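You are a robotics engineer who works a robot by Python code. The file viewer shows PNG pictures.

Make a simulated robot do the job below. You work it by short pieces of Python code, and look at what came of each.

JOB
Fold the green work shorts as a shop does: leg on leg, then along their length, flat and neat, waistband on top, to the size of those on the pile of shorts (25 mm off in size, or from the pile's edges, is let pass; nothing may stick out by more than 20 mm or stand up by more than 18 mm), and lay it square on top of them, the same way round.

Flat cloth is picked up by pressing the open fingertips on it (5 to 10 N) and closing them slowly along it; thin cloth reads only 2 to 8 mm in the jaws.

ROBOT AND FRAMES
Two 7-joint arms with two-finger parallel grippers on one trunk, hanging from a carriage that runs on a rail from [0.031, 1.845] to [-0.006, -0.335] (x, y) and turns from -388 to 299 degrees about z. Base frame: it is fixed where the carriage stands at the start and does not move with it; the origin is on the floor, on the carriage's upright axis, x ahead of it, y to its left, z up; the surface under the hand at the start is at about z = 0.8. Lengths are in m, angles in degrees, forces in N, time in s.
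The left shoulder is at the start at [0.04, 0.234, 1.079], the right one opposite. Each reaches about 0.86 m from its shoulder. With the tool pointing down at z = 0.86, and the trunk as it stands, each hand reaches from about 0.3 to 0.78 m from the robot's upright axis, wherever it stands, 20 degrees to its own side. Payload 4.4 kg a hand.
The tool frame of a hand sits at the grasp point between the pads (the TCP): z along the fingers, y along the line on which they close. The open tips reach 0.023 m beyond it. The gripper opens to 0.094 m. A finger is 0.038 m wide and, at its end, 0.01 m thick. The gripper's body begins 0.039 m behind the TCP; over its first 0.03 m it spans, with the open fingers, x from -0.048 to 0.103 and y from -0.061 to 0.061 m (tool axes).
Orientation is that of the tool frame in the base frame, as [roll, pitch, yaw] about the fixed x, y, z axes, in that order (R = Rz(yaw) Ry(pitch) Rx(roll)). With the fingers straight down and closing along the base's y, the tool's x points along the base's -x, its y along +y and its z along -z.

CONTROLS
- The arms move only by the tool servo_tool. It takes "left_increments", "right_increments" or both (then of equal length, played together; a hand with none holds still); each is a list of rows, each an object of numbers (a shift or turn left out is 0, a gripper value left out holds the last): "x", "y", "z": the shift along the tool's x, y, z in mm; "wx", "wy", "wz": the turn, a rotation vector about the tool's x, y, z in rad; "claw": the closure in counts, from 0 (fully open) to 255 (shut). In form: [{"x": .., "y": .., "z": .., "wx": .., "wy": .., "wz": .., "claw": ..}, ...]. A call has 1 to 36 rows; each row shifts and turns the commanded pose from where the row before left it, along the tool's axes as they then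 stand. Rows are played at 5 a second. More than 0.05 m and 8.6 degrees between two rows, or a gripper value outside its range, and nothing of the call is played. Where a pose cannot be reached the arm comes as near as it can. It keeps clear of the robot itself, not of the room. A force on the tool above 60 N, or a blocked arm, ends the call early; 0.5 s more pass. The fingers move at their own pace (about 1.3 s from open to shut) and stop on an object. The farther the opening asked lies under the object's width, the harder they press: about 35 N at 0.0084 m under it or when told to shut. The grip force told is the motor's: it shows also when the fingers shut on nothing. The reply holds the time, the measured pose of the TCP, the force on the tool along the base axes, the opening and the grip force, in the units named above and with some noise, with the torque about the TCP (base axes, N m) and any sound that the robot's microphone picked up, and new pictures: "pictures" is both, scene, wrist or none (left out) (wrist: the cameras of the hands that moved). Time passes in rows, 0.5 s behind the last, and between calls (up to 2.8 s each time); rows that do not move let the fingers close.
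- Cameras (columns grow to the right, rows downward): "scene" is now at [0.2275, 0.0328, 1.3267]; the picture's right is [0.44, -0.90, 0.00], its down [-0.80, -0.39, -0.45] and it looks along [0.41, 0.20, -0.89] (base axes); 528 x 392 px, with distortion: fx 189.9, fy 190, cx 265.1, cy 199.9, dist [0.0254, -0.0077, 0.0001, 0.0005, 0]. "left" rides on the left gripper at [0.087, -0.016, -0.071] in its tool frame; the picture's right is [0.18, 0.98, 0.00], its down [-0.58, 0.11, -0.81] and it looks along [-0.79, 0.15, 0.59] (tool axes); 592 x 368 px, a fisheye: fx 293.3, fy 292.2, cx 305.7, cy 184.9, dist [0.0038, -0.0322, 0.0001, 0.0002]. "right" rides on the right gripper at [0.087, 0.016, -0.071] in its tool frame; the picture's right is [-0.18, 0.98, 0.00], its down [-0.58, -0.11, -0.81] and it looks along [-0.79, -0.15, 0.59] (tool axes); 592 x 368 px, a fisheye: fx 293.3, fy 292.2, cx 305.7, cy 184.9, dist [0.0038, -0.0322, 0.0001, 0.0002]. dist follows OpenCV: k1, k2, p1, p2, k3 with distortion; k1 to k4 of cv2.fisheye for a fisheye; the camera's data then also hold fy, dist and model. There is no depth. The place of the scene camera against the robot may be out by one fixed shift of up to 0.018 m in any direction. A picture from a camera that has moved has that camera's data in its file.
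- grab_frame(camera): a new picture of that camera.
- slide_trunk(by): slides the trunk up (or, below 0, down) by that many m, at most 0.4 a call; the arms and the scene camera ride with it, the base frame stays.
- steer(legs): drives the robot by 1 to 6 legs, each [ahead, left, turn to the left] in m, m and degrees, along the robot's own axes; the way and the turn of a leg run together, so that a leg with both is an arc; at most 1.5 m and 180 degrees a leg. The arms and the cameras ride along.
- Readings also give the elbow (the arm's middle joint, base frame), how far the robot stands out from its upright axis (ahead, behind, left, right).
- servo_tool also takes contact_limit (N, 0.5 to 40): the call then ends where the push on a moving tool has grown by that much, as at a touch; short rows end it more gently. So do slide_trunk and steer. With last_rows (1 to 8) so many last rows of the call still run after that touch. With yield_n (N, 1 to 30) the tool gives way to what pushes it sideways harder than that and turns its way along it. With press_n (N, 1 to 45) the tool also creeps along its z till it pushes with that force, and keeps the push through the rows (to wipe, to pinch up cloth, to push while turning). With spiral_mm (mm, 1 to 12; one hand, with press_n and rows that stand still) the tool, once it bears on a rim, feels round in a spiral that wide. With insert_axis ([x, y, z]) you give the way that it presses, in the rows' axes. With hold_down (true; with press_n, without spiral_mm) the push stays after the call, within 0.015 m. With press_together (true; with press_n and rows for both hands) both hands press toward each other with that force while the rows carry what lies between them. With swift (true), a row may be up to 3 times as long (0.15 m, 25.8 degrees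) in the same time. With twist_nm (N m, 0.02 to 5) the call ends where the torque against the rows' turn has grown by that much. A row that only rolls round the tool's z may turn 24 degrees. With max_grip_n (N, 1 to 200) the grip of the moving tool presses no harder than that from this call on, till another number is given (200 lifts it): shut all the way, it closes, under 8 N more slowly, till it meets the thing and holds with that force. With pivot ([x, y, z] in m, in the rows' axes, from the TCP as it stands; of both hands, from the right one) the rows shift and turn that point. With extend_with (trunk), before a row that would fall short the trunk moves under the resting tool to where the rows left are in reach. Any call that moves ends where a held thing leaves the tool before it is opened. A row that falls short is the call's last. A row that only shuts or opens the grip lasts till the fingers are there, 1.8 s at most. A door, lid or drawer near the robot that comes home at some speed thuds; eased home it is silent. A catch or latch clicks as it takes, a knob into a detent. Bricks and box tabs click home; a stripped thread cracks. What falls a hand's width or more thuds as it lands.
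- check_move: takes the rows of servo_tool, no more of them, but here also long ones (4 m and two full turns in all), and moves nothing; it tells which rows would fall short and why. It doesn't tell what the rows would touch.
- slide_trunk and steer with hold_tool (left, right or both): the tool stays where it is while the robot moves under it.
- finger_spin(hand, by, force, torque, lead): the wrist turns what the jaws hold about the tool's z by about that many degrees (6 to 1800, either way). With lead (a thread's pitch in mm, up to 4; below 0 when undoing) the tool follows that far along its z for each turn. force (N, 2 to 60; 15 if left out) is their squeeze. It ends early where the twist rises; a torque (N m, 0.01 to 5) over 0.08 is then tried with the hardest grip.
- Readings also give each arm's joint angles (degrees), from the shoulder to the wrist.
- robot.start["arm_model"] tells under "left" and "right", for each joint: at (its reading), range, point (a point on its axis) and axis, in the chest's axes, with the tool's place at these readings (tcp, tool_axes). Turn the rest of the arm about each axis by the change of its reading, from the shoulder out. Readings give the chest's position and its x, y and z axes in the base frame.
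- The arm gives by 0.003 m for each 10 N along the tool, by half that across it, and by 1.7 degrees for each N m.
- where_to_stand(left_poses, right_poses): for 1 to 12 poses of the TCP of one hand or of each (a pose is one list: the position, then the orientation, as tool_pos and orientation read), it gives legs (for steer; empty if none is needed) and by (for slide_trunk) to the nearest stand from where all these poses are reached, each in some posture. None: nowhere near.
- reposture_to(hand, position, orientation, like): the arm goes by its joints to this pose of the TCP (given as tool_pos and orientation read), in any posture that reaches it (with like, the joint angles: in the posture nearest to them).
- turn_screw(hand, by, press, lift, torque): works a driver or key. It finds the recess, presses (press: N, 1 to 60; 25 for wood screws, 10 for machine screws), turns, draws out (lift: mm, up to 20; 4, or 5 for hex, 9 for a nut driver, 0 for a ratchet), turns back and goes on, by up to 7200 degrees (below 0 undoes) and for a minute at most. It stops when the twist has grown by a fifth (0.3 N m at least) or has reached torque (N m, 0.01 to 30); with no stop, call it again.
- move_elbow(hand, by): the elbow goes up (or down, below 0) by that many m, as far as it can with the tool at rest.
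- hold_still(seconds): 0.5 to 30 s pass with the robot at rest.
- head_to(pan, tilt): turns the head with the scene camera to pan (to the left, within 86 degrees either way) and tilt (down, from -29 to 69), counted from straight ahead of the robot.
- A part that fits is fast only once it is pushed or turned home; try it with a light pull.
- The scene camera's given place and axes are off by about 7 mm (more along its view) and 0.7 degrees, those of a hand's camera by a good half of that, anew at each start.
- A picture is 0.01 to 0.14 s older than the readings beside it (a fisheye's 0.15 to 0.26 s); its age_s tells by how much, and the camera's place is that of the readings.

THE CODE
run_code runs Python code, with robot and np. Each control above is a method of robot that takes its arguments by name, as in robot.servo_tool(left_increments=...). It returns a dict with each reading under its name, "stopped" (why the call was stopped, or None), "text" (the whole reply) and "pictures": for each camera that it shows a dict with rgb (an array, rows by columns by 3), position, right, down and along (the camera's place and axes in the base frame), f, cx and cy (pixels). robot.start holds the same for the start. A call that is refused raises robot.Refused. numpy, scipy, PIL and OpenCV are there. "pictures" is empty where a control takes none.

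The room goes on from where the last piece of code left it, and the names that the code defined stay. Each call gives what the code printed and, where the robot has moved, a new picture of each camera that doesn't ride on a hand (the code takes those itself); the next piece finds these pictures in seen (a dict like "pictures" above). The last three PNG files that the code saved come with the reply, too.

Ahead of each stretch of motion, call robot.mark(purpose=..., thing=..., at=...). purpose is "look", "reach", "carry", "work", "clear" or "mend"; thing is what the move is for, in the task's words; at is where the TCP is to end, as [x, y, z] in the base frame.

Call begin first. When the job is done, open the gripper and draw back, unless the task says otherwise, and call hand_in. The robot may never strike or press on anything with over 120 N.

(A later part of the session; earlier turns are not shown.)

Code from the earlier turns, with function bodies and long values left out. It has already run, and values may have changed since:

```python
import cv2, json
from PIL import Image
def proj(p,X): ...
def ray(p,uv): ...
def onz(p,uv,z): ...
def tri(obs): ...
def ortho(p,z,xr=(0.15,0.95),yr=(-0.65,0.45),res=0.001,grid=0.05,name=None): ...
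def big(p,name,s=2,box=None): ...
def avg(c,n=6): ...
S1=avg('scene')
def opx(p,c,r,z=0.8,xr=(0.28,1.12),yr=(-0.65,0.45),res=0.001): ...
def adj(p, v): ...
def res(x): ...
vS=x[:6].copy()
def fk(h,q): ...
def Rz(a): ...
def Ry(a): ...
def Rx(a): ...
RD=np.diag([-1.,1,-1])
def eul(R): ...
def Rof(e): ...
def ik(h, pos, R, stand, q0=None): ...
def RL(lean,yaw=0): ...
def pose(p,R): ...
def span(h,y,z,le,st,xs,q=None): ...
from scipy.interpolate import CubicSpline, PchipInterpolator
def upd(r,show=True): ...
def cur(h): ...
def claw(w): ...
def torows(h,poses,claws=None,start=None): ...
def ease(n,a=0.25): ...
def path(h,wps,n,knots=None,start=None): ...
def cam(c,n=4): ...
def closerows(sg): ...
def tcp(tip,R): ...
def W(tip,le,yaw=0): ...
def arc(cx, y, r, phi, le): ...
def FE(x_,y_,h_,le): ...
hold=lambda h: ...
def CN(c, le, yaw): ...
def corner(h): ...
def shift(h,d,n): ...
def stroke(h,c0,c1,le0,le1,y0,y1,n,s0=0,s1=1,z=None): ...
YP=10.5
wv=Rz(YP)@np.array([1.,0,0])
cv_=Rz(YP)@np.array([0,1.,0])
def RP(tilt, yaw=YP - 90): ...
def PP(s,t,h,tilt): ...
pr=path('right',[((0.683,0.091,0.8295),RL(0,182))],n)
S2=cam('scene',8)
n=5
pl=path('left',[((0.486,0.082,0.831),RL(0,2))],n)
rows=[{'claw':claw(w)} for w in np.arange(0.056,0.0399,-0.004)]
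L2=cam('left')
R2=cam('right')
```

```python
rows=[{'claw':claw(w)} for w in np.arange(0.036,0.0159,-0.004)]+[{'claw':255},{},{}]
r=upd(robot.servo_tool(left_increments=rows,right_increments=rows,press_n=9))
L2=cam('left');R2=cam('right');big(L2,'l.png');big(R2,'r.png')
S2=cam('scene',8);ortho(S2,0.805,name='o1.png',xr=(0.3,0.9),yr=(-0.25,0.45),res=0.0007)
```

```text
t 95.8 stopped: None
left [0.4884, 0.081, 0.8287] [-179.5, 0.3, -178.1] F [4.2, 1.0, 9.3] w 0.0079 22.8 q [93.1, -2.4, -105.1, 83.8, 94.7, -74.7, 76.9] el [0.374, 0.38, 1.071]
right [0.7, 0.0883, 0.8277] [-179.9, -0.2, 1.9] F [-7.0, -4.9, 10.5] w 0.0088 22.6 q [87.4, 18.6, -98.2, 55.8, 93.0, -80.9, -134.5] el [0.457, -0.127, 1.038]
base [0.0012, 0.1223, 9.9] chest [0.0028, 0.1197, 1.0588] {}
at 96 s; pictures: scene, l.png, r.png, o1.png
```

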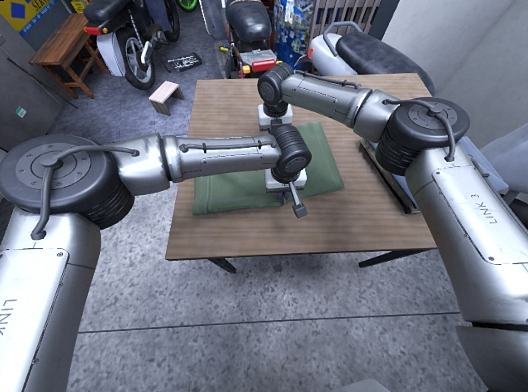

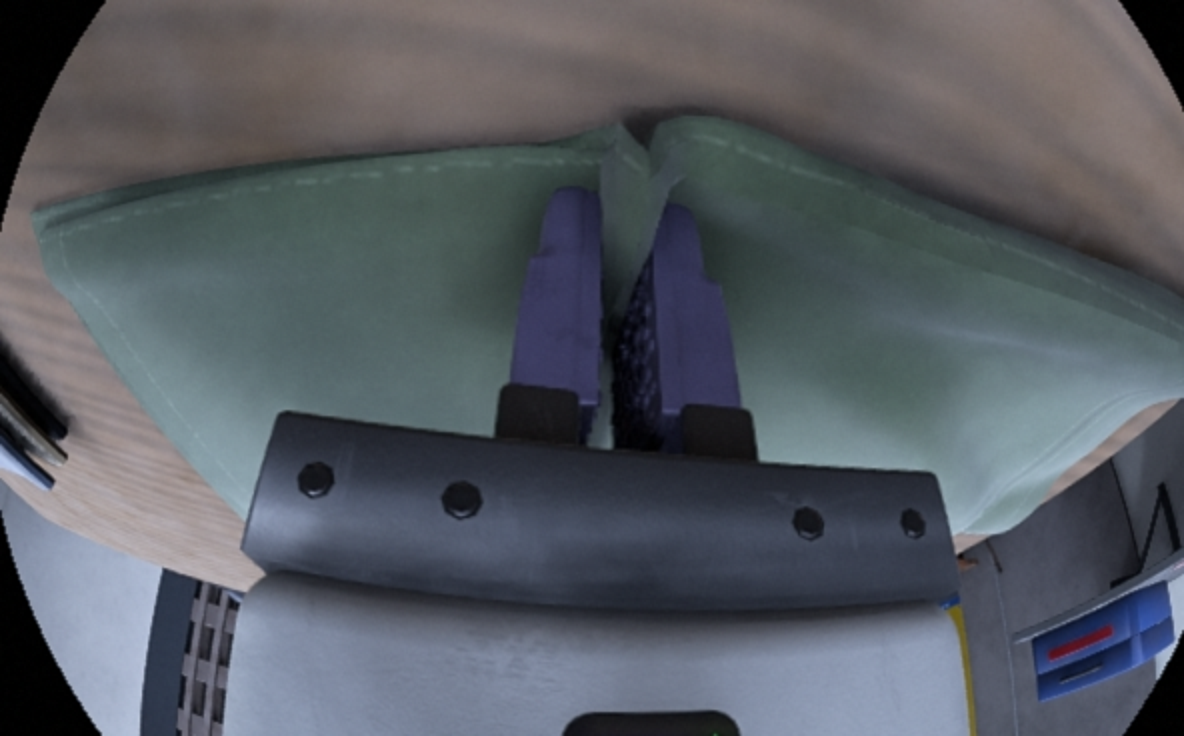

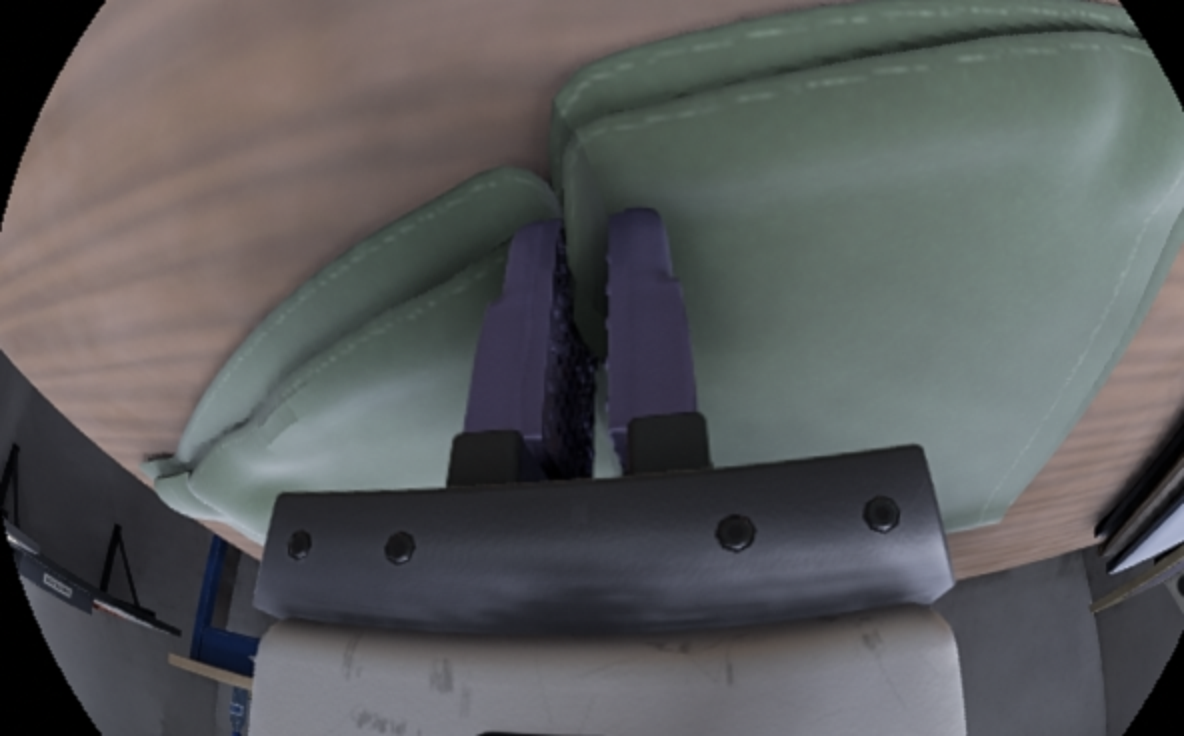

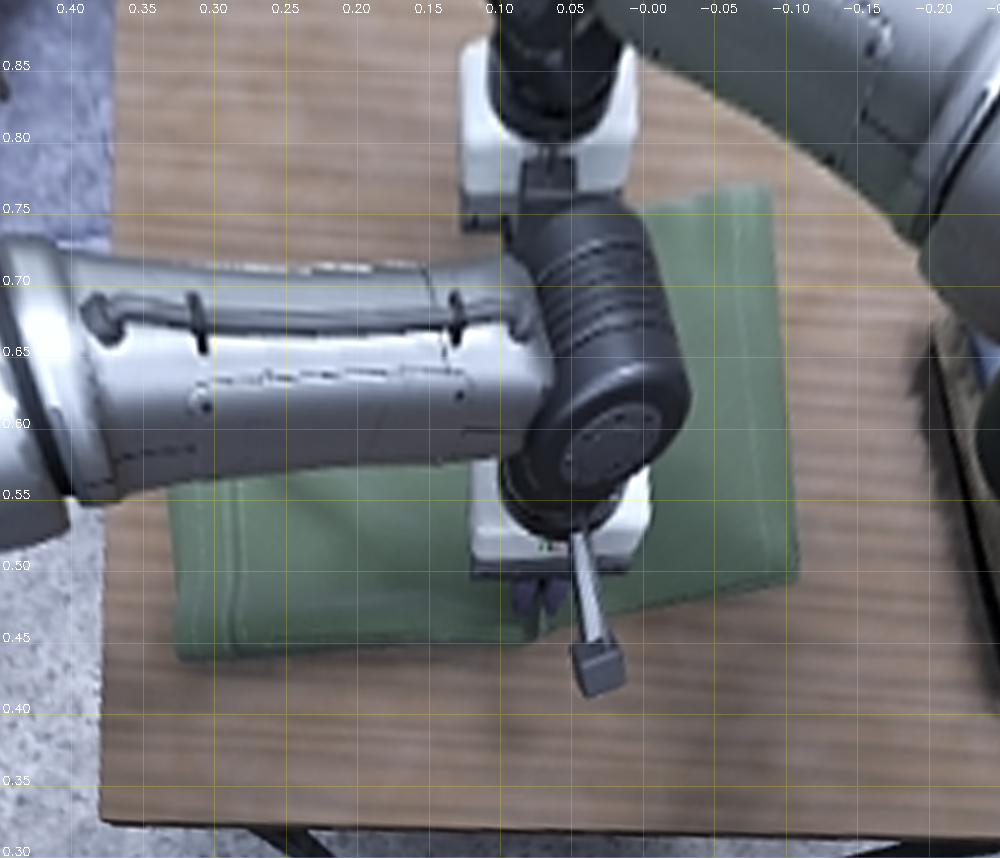

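```python
robot.mark(purpose='work',thing='the green work shorts',at=[0.70,0.088,1.14])
r=upd(robot.slide_trunk(by=0.31))
L2=cam('left');R2=cam('right');big(L2,'l.png');big(R2,'r.png')
S2=cam('scene',8);big(S2,'s.png',4,(140,90,420,300))
```

```text
t 100.0 stopped: None
left [0.4858, 0.0822, 1.1328] [-179.7, 0.0, -178.1] F [3.3, 0.8, -0.9] w 0.0076 22.1 q [92.8, -2.5, -105.7, 83.7, 94.7, -74.3, 76.8] el [0.374, 0.379, 1.379]
right [0.6975, 0.0894, 1.1312] [-179.9, 0.0, 1.9] F [-4.6, -2.1, -1.4] w 0.0086 21.5 q [86.9, 18.5, -98.3, 55.6, 92.9, -80.6, -134.6] el [0.457, -0.126, 1.345]
base [0.0012, 0.1223, 9.9] chest [0.0013, 0.1203, 1.3687] {}
at 103 s; pictures: scene, l.png, r.png, s.png
```

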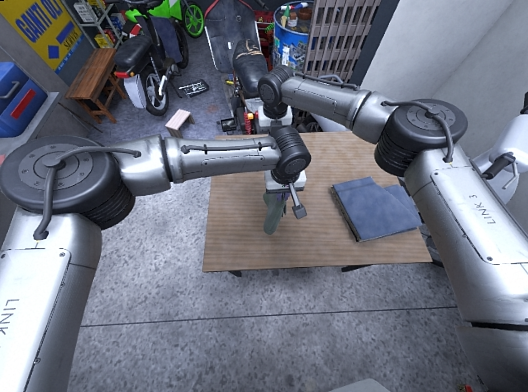

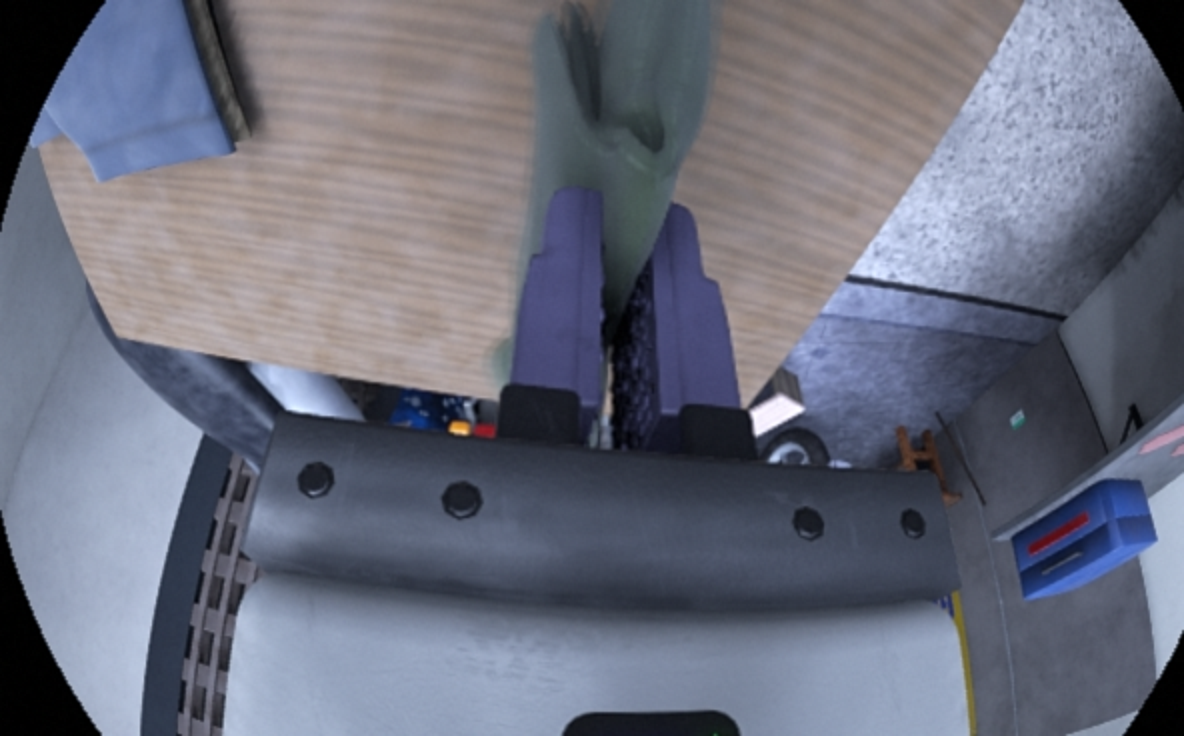

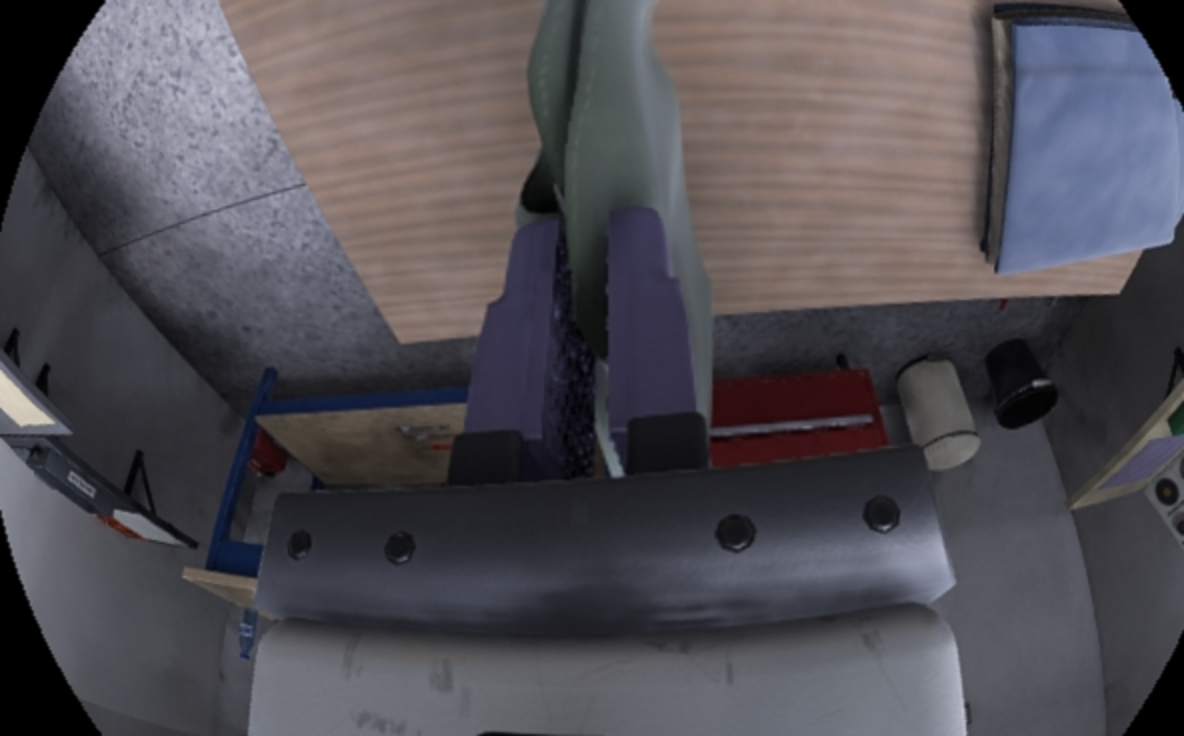

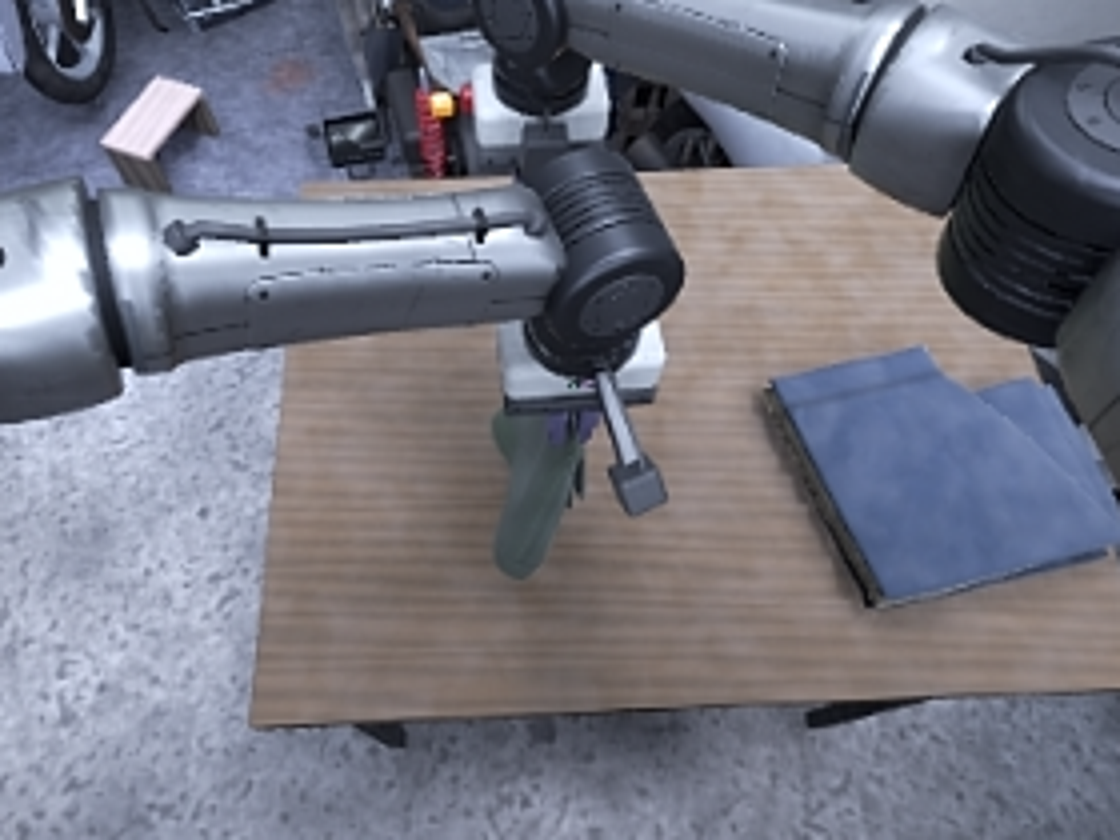

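```python
robot.mark(purpose='carry',thing='the green work shorts',at=[0.685,-0.42,1.131])
r=upd(robot.steer(legs=[[-0.066,-0.445,-5]]))
L2=cam('left');R2=cam('right');big(L2,'l.png');big(R2,'r.png')
```

```text
t 106.2 stopped: None
left [0.4748, -0.407, 1.1342] [-179.6, 0.0, 177.6] F [4.2, -0.2, -2.1] w 0.0076 21.0 q [92.9, -2.5, -105.6, 83.7, 94.8, -74.4, 76.8] el [0.386, -0.102, 1.379]
right [0.6865, -0.416, 1.1322] [-179.9, 0.0, -2.4] F [-3.7, 0.1, -0.9] w 0.0086 22.6 q [87.0, 18.5, -98.3, 55.6, 93.0, -80.6, -134.6] el [0.43, -0.612, 1.345]
base [-0.0049, -0.3324, 5.9] chest [-0.0055, -0.3318, 1.3687] {}
at 109 s; pictures: scene, l.png, r.png
```

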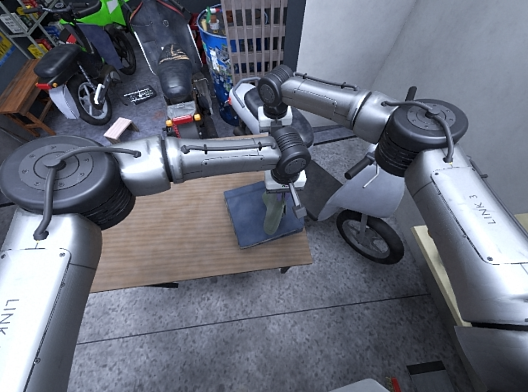

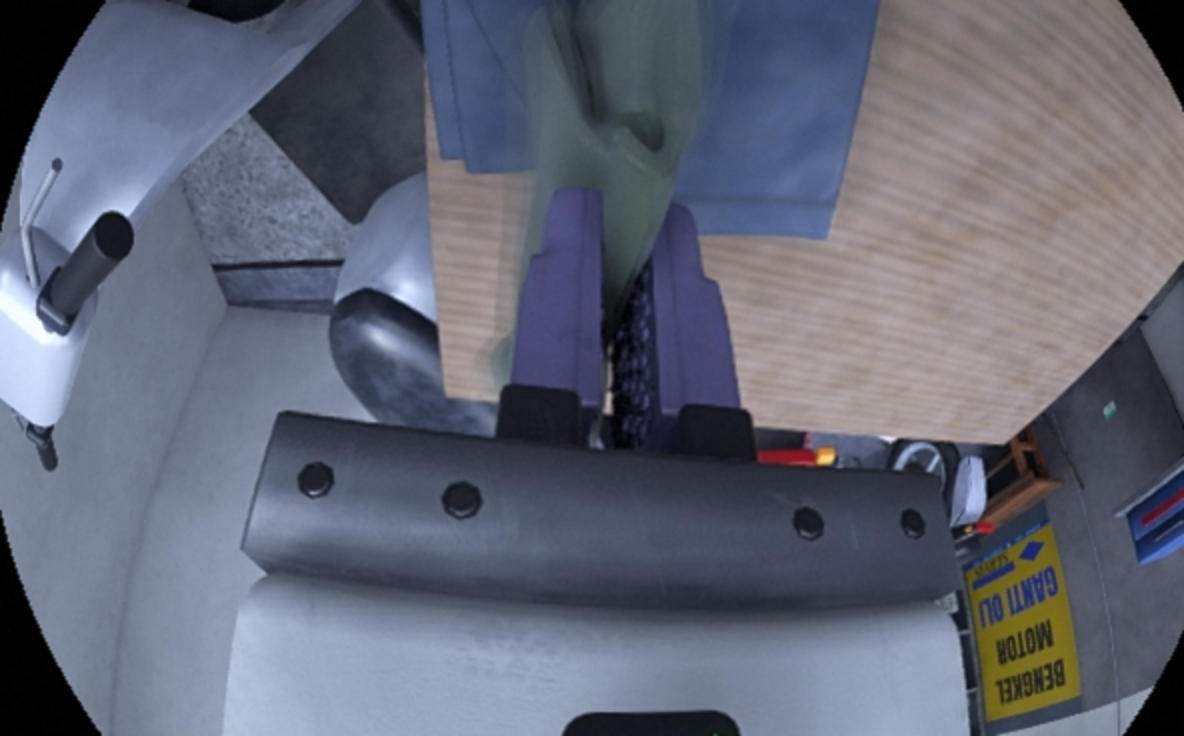

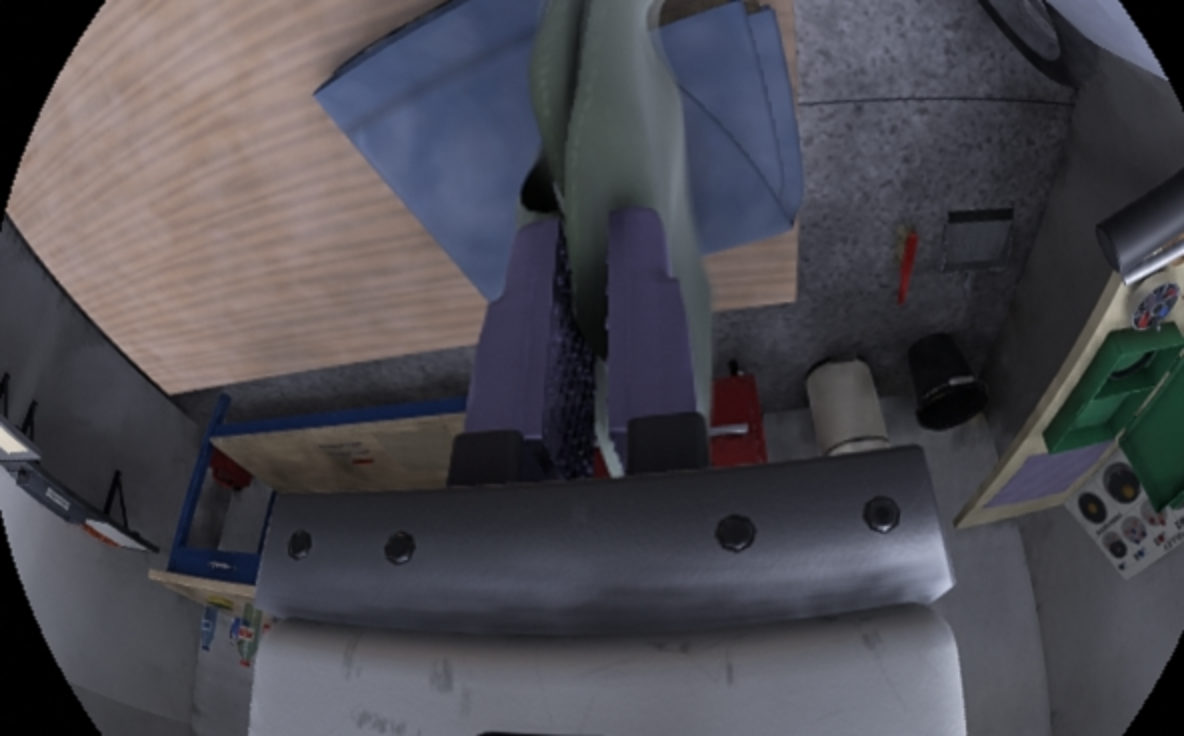

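```python
S2=cam('scene',4);big(S2,'s.png',5,(200,110,440,270))
print('grip',tri([(L2,(57,118)),(R2,(554,125))]),tri([(L2,(57,118)),(adj(S1,vS),(490,77))]))
print('pile wL',tri([(L2,(413.5,119)),(R2,(157.5,46.5))]))
print('hem1',tri([(L2,(232.5,86)),(R2,(371.5,1))]),'hem2',tri([(L2,(220,79)),(R2,(386,3.5))]))
print('foldR',onz(R2,(397.5,114),0.837))
for z in(0.75,0.85,0.95):print(onz(S2,[(413,228),(450,300)],z),onz(R2,[(477,262),(558,140)],z))
```

```text
grip (array([ 0.5661, -0.6713,  1.0121]), [0.0005, 0.0005]) (array([ 0.5617, -0.6655,  1.0172]), [0.0, 0.0])
pile wL (array([ 0.6637, -0.1978,  0.843 ]), [0.0017, 0.0017])
hem1 (array([ 0.6463, -0.4923,  0.8412]), [0.0028, 0.0028]) hem2 (array([ 0.6385, -0.512 ,  0.8355]), [0.0034, 0.0034])
foldR [[ 0.4456 -0.5151  0.837 ]]
[[ 0.4016 -1.039   0.75  ]
 [ 0.108  -1.0402  0.75  ]] [[-0.6968 -1.0147  0.75  ]
 [ 0.2214 -1.04    0.75  ]]
[[ 0.381  -0.9554  0.85  ]
 [ 0.122  -0.9564  0.85  ]] [[-0.3727 -0.8872  0.85  ]
 [ 0.3429 -0.9069  0.85  ]]
[[ 0.3605 -0.8718  0.95  ]
 [ 0.136  -0.8727  0.95  ]] [[-0.0487 -0.7597  0.95  ]
 [ 0.4643 -0.7738  0.95  ]]
at 110 s; pictures: s.png
```

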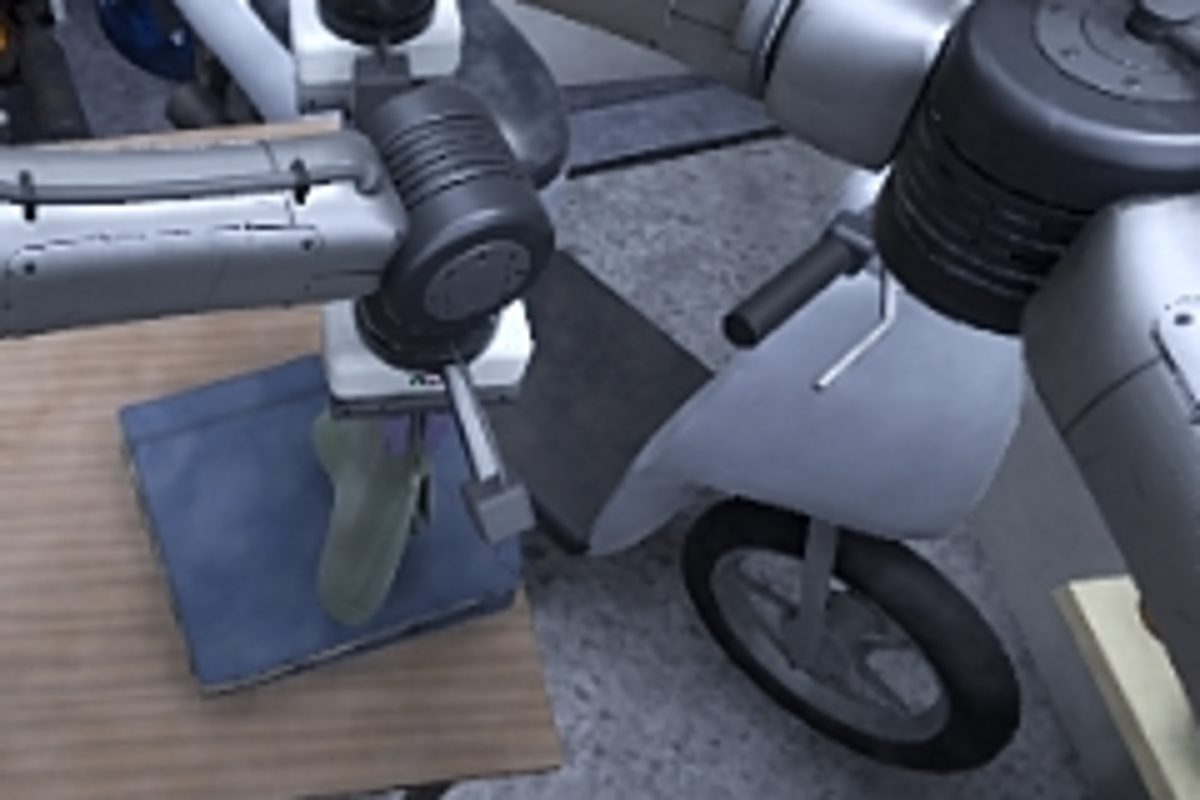

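```python
P0=np.array([0.404,-0.252,0.840]);D=0.210;TL=0.030
def pair(c,psi,tau,d=D):
    R=Rz(psi)@Rx(tau)@RD;e=Rz(psi)@np.array([1.,0,0]);c=np.array(c,float)
    return (tcp(c-e*d/2,R),R),(tcp(c+e*d/2,R),R@Rz(180))
def pc(s,h,t=TL+D/2):return P0+wv*s-cv_*t+[0,0,h]
def pairnow():
    (pl,Rl),(pr,Rr)=cur('left'),cur('right');a=pl+0.023*Rl[:,2];b=pr+0.023*Rr[:,2];e=b-a
    psi=np.degrees(np.arctan2(e[1],e[0]));z=Rz(-psi)@Rl[:,2]
    return np.r_[(a+b)/2,psi,np.degrees(np.arctan2(z[1],-z[2])),np.linalg.norm(e)]
def pairpath(keys,n,knots=None,a=0.25):
    K=np.array([pairnow()]+[np.r_[k] for k in keys])
    if knots is None:
        d=np.r_[0,np.cumsum(np.linalg.norm(np.diff(K[:,:3],axis=0),axis=1))];knots=d/d[-1]
    V=(PchipInterpolator(knots,K) if len(K)>2 else CubicSpline(knots,K))(np.clip(ease(n,a),0,1))
    o=[pair(v[:3],v[3],v[4],v[5]) for v in V]
    return torows('left',[q[0] for q in o]),torows('right',[q[1] for q in o])
PS=YP-90
def key(s,h,tau,t=TL+D/2):return np.r_[pc(s,h,t),PS,tau,D]
print(pairnow())
lay=[key(0.35,0.275,32),key(0.25,0.182,38),key(0.135,0.097,48),key(0.06,0.043,57),key(0.022,0.016,60),key(-0.03,0.03,60)]
o=[pair(v[:3],v[3],v[4]) for v in lay]
print(robot.check_move(left_increments=torows('left',[q[0] for q in o]),right_increments=torows('right',[q[1] for q in o]))['text'])
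mid=np.r_[(pairnow()[:3]+lay[0][:3])/2+[0,0,0.012],-45,12,D]
a,b=pairpath([mid,lay[0]],20,[0,0.5,1],0.35)
c=robot.check_move(left_increments=a,right_increments=b);print(c['text'])
if c['text'].startswith('every'):
    robot.mark(purpose='carry',thing='the green work shorts',at=[float(v) for v in o[4][1][0]])
    r=upd(robot.servo_tool(left_increments=a,right_increments=b))
    L2=cam('left',1);R2=cam('right',1);big(L2,'l.png');big(R2,'r.png')
    S2=cam('scene',1);big(S2,'s.png',5,(150,70,390,270))
```

```text
[ 0.5806 -0.4116  1.1102 -2.3801 -0.4     0.2119]
every row is in reach
every row is in reach
t 114.7 stopped: None
left [0.7419, -0.2197, 1.1349] [148.0, 0.1, 100.5] F [-1.4, -1.1, -1.1] w 0.0073 20.6 q [89.2, 1.8, -111.2, 45.8, 76.3, -54.6, -30.7] el [0.385, -0.073, 1.352]
right [0.7795, -0.4259, 1.1347] [-148.0, 0.1, -79.5] F [-2.8, -1.1, 0.5] w 0.0076 18.8 q [85.9, 19.5, -100.6, 52.9, 75.1, -50.9, -52.8] el [0.428, -0.619, 1.337]
base [-0.0048, -0.3329, 5.9] chest [-0.0055, -0.3319, 1.369] {}
at 116 s; pictures: scene, l.png, r.png, s.png
```

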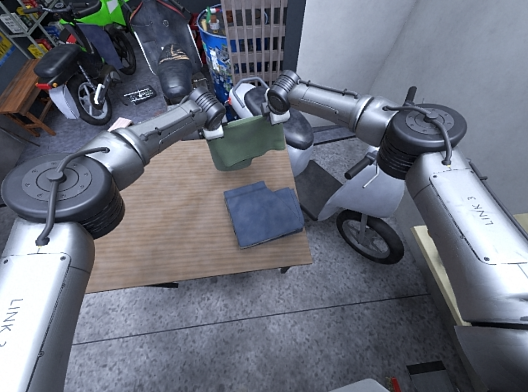

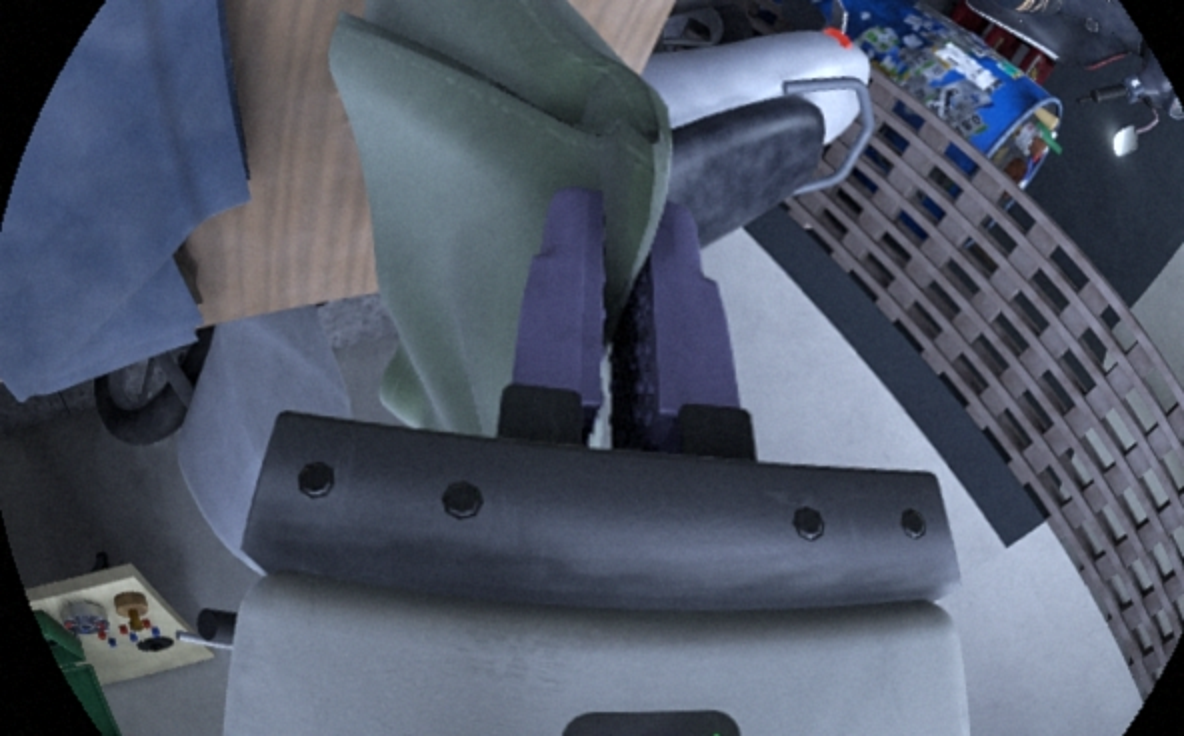

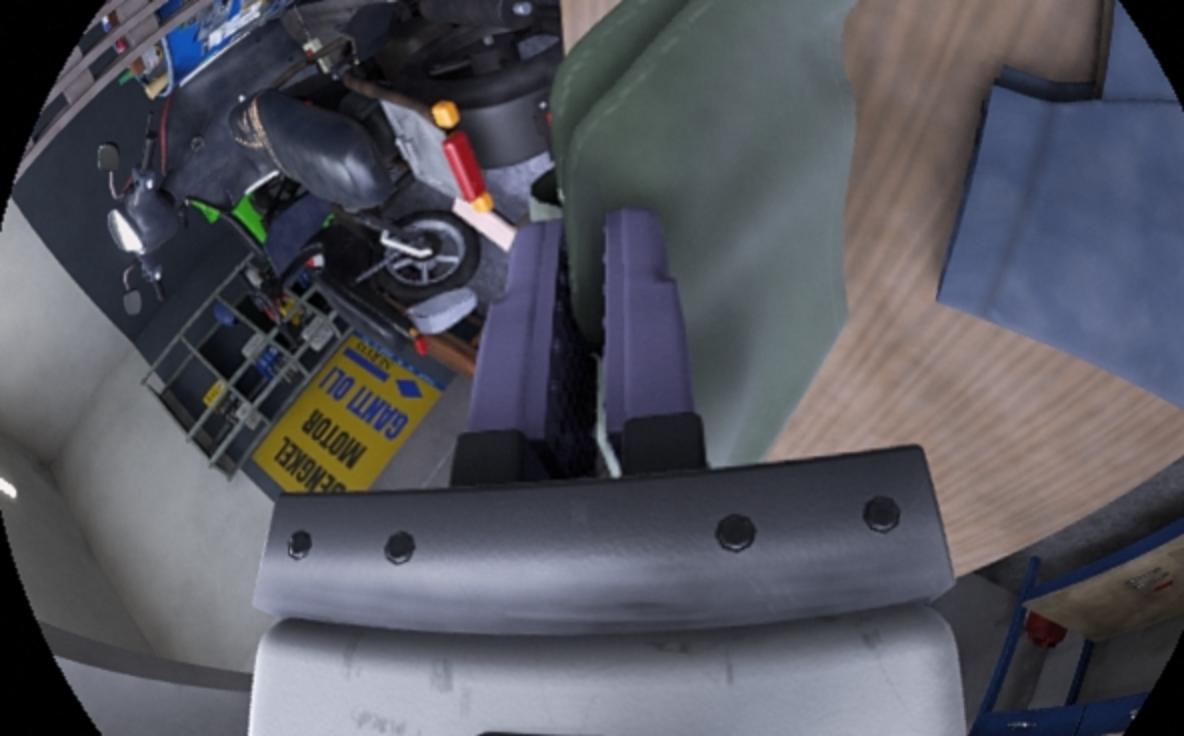

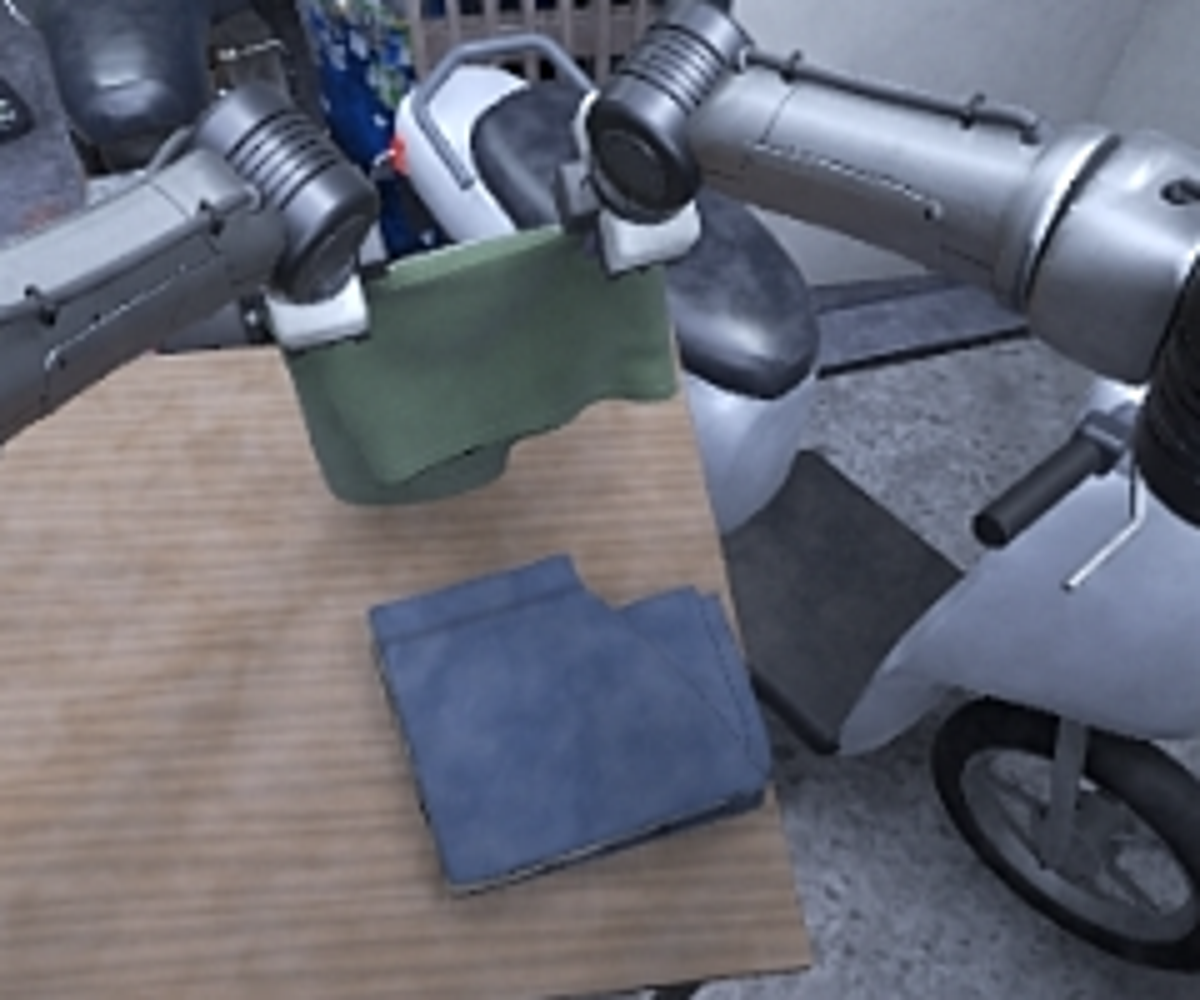

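```python
a,b=pairpath([key(0.30,0.207,35),key(0.24,0.157,39),key(0.135,0.087,48),key(0.085,0.055,54)],24)
c=robot.check_move(left_increments=a,right_increments=b);print(c['text'])
if c['text'].startswith('every'):
    r=upd(robot.servo_tool(left_increments=a,right_increments=b))
    L2=cam('left',2);R2=cam('right',2);big(L2,'l.png');big(R2,'r.png')
    S2=cam('scene',8);ortho(S2,0.85,name='o1.png',xr=(0.3,0.85),yr=(-0.65,-0.05),res=0.0006,grid=0.02)
```

```text
every row is in reach
t 121.3 stopped: None
left [0.4753, -0.2691, 0.9083] [126.0, -0.2, 100.3] F [-0.7, 1.2, -0.5] w 0.0072 19.8 q [66.3, 8.1, -125.6, 91.6, 7.6, -80.8, 36.2] el [0.341, -0.033, 1.201]
right [0.5139, -0.476, 0.9088] [-125.8, -0.1, -79.6] F [-1.2, 0.7, 0.8] w 0.0073 17.5 q [51.8, 42.3, -103.4, 101.4, -14.1, -57.5, 14.3] el [0.31, -0.766, 1.179]
base [-0.0048, -0.3329, 5.9] chest [-0.0052, -0.3319, 1.3685] {}
at 121 s; pictures: scene, l.png, r.png, o1.png
```

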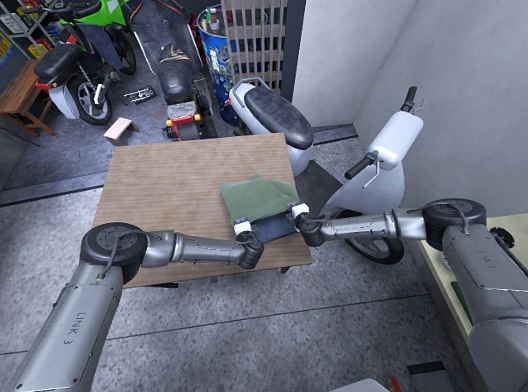

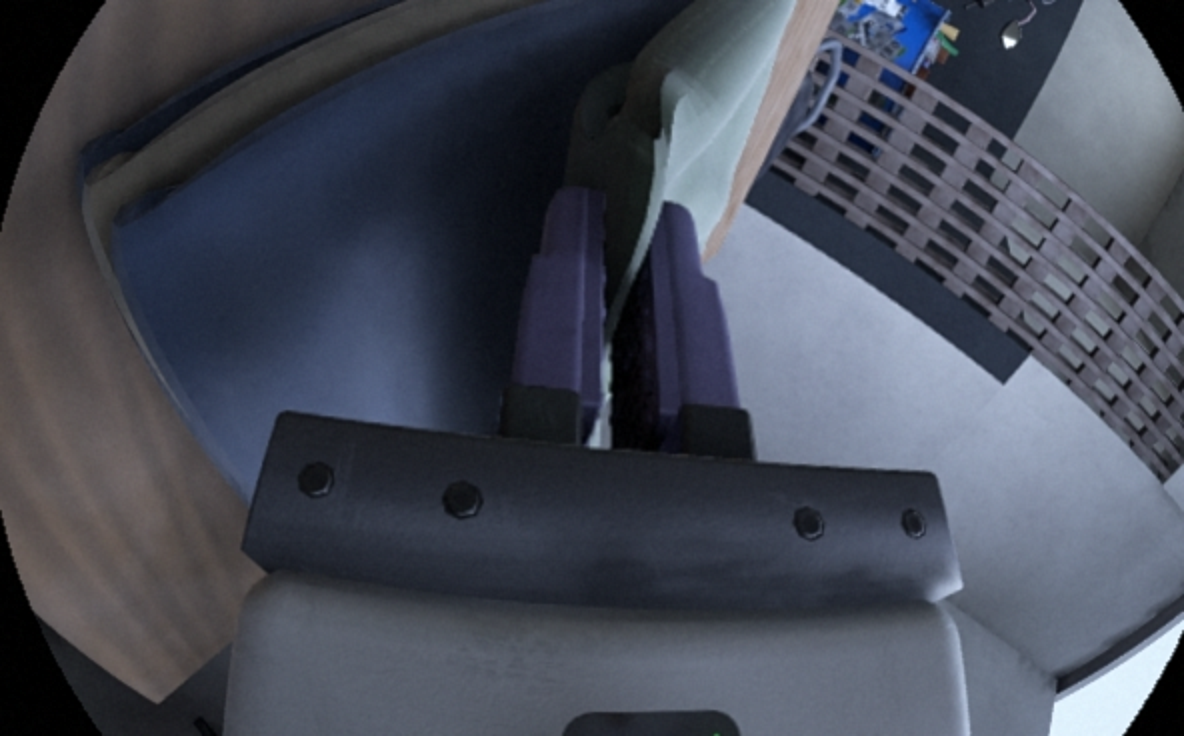

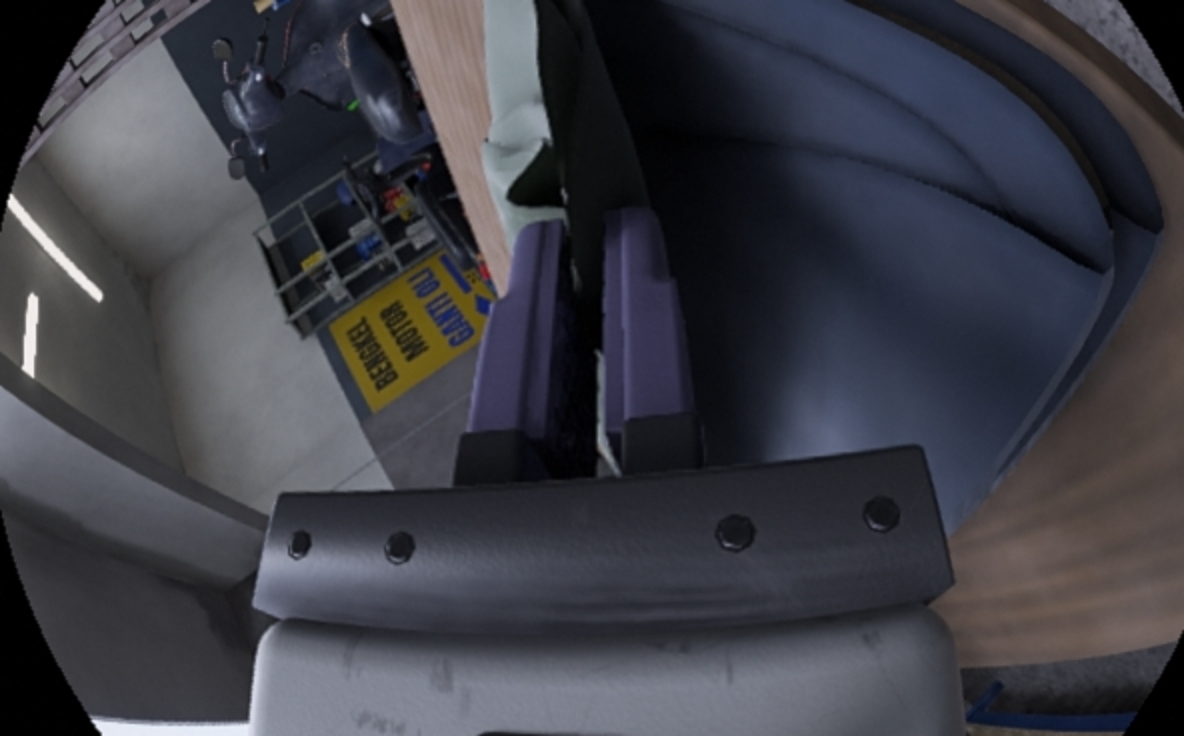

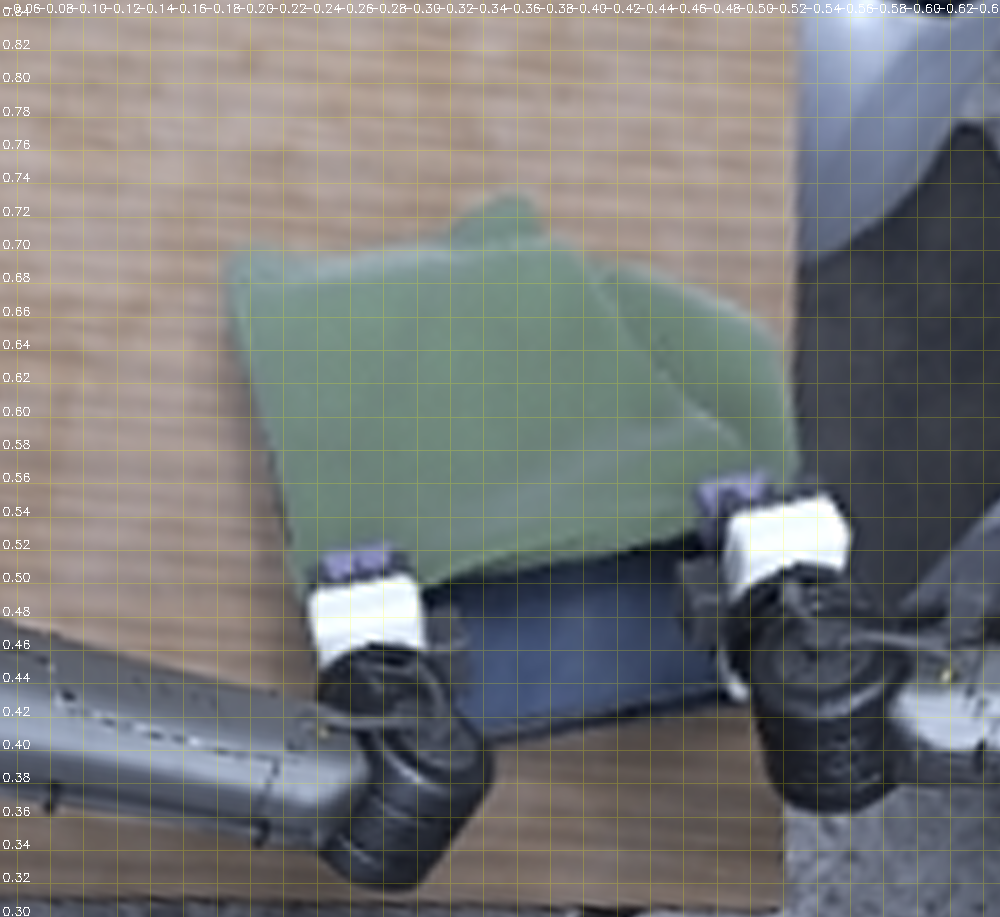

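```python
def st(X):X=np.atleast_2d(X);return np.c_[(X-P0)@wv,-(X-P0)@cv_,X[:,2]]
for z in(0.836,0.840):
    print(z,st(onz(L2,[(58,111),(150,58),(250,12),(100,225)],z)),st(onz(R2,[(553,136),(500,240),(553,105),(500,50)],z)))
print(st(tri([(L2,(58,111)),(adj(S1,vS),opx(adj(S1,vS),253,712,0.837,(0.34,0.76),(-0.58,-0.13),0.0005))])[0]))
print(st(tri([(R2,(553,136)),(adj(S1,vS),opx(adj(S1,vS),792,617,0.837,(0.34,0.76),(-0.58,-0.13),0.0005))])[0]))
print(pairnow(),st(pairnow()[:3]))
```

```text
0.836 [[ 0.0051  0.0014  0.836 ]
 [ 0.0485  0.0023  0.836 ]
 [ 0.1068 -0.0014  0.836 ]
 [-0.005   0.0726  0.836 ]] [[ 0.0021  0.2591  0.836 ]
 [-0.0037  0.1799  0.836 ]
 [ 0.0072  0.271   0.836 ]
 [ 0.0336  0.2798  0.836 ]]
0.84 [[ 0.0049 -0.0009  0.84  ]
 [ 0.0466 -0.      0.84  ]
 [ 0.1026 -0.0036  0.84  ]
 [-0.0048  0.0674  0.84  ]] [[ 0.002   0.2618  0.84  ]
 [-0.0036  0.1857  0.84  ]
 [ 0.0069  0.2732  0.84  ]
 [ 0.0323  0.2817  0.84  ]]
[[0.0068 0.0195 0.8073]]
[[-0.0019  0.2671  0.8467]]
[  0.5129  -0.3692   0.8951 -79.4194  54.0002   0.2105] [[0.0857 0.1351 0.8951]]
at 121 s; pictures: none, as the robot has not moved
```

```python
T1=TL+D/2+0.002
a,b=pairpath([key(0.055,0.033,58,T1),key(0.026,0.017,60,T1)],9)
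c=robot.check_move(left_increments=a,right_increments=b);print(c['text'])
def pileview(S,z,name):
    s_=np.arange(0.33,-0.06,-0.0005);t_=np.arange(-0.06,0.36,0.0005)
    T,Sg=np.meshgrid(t_,s_);X=P0+Sg[...,None]*wv-T[...,None]*cv_;X[...,2]=z
    uv=proj(S,X).astype(np.float32);im=cv2.remap(np.ascontiguousarray(S['rgb']),uv[...,0],uv[...,1],cv2.INTER_CUBIC)
    out=np.array([(0.403,-0.253),(0.667,-0.199),(0.701,-0.387),(0.66,-0.398),(0.636,-0.427),(0.648,-0.495),(0.637,-0.514),(0.50,-0.528),(0.452,-0.524)])
    q=st(np.c_[out,np.full(len(out),z)]);pts=np.c_[(q[:,1]+0.06)/0.0005,(0.33-q[:,0])/0.0005].astype(np.int32)
    ov=im.copy();cv2.polylines(ov,[pts],True,(255,60,60),1)
    for v in np.arange(0,0.31,0.05):
        cv2.putText(ov,f'{v:.2f}',(int((v+0.06)/0.0005)-14,14),0,0.4,(255,255,0),1);cv2.putText(ov,f'{v:.2f}',(2,int((0.33-v)/0.0005)+4),0,0.4,(255,255,0),1)
    Image.fromarray(ov).save(name);return im
if c['text'].startswith('every'):
    r=upd(robot.servo_tool(left_increments=a,right_increments=b))
    L2=cam('left',2);R2=cam('right',2);big(L2,'l.png');big(R2,'r.png')
    S2=cam('scene',10);pileview(S2,0.848,'o1.png')
```

```text
every row is in reach
t 123.6 stopped: None
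left [0.4186, -0.2819, 0.8704] [119.5, 0.2, 100.4] F [1.8, -0.1, 5.2] w 0.0072 20.1 q [56.4, 6.4, -126.6, 89.9, -4.7, -90.2, 39.3] el [0.309, -0.047, 1.145]
right [0.4558, -0.4891, 0.8691] [-120.0, 0.2, -79.4] F [-2.4, 0.6, 2.5] w 0.0074 18.2 q [42.6, 43.1, -104.8, 101.2, -31.8, -62.2, 23.9] el [0.275, -0.773, 1.147]
base [-0.0048, -0.3329, 5.9] chest [-0.0044, -0.3318, 1.3685] {}
at 124 s; pictures: scene, l.png, r.png, o1.png
```

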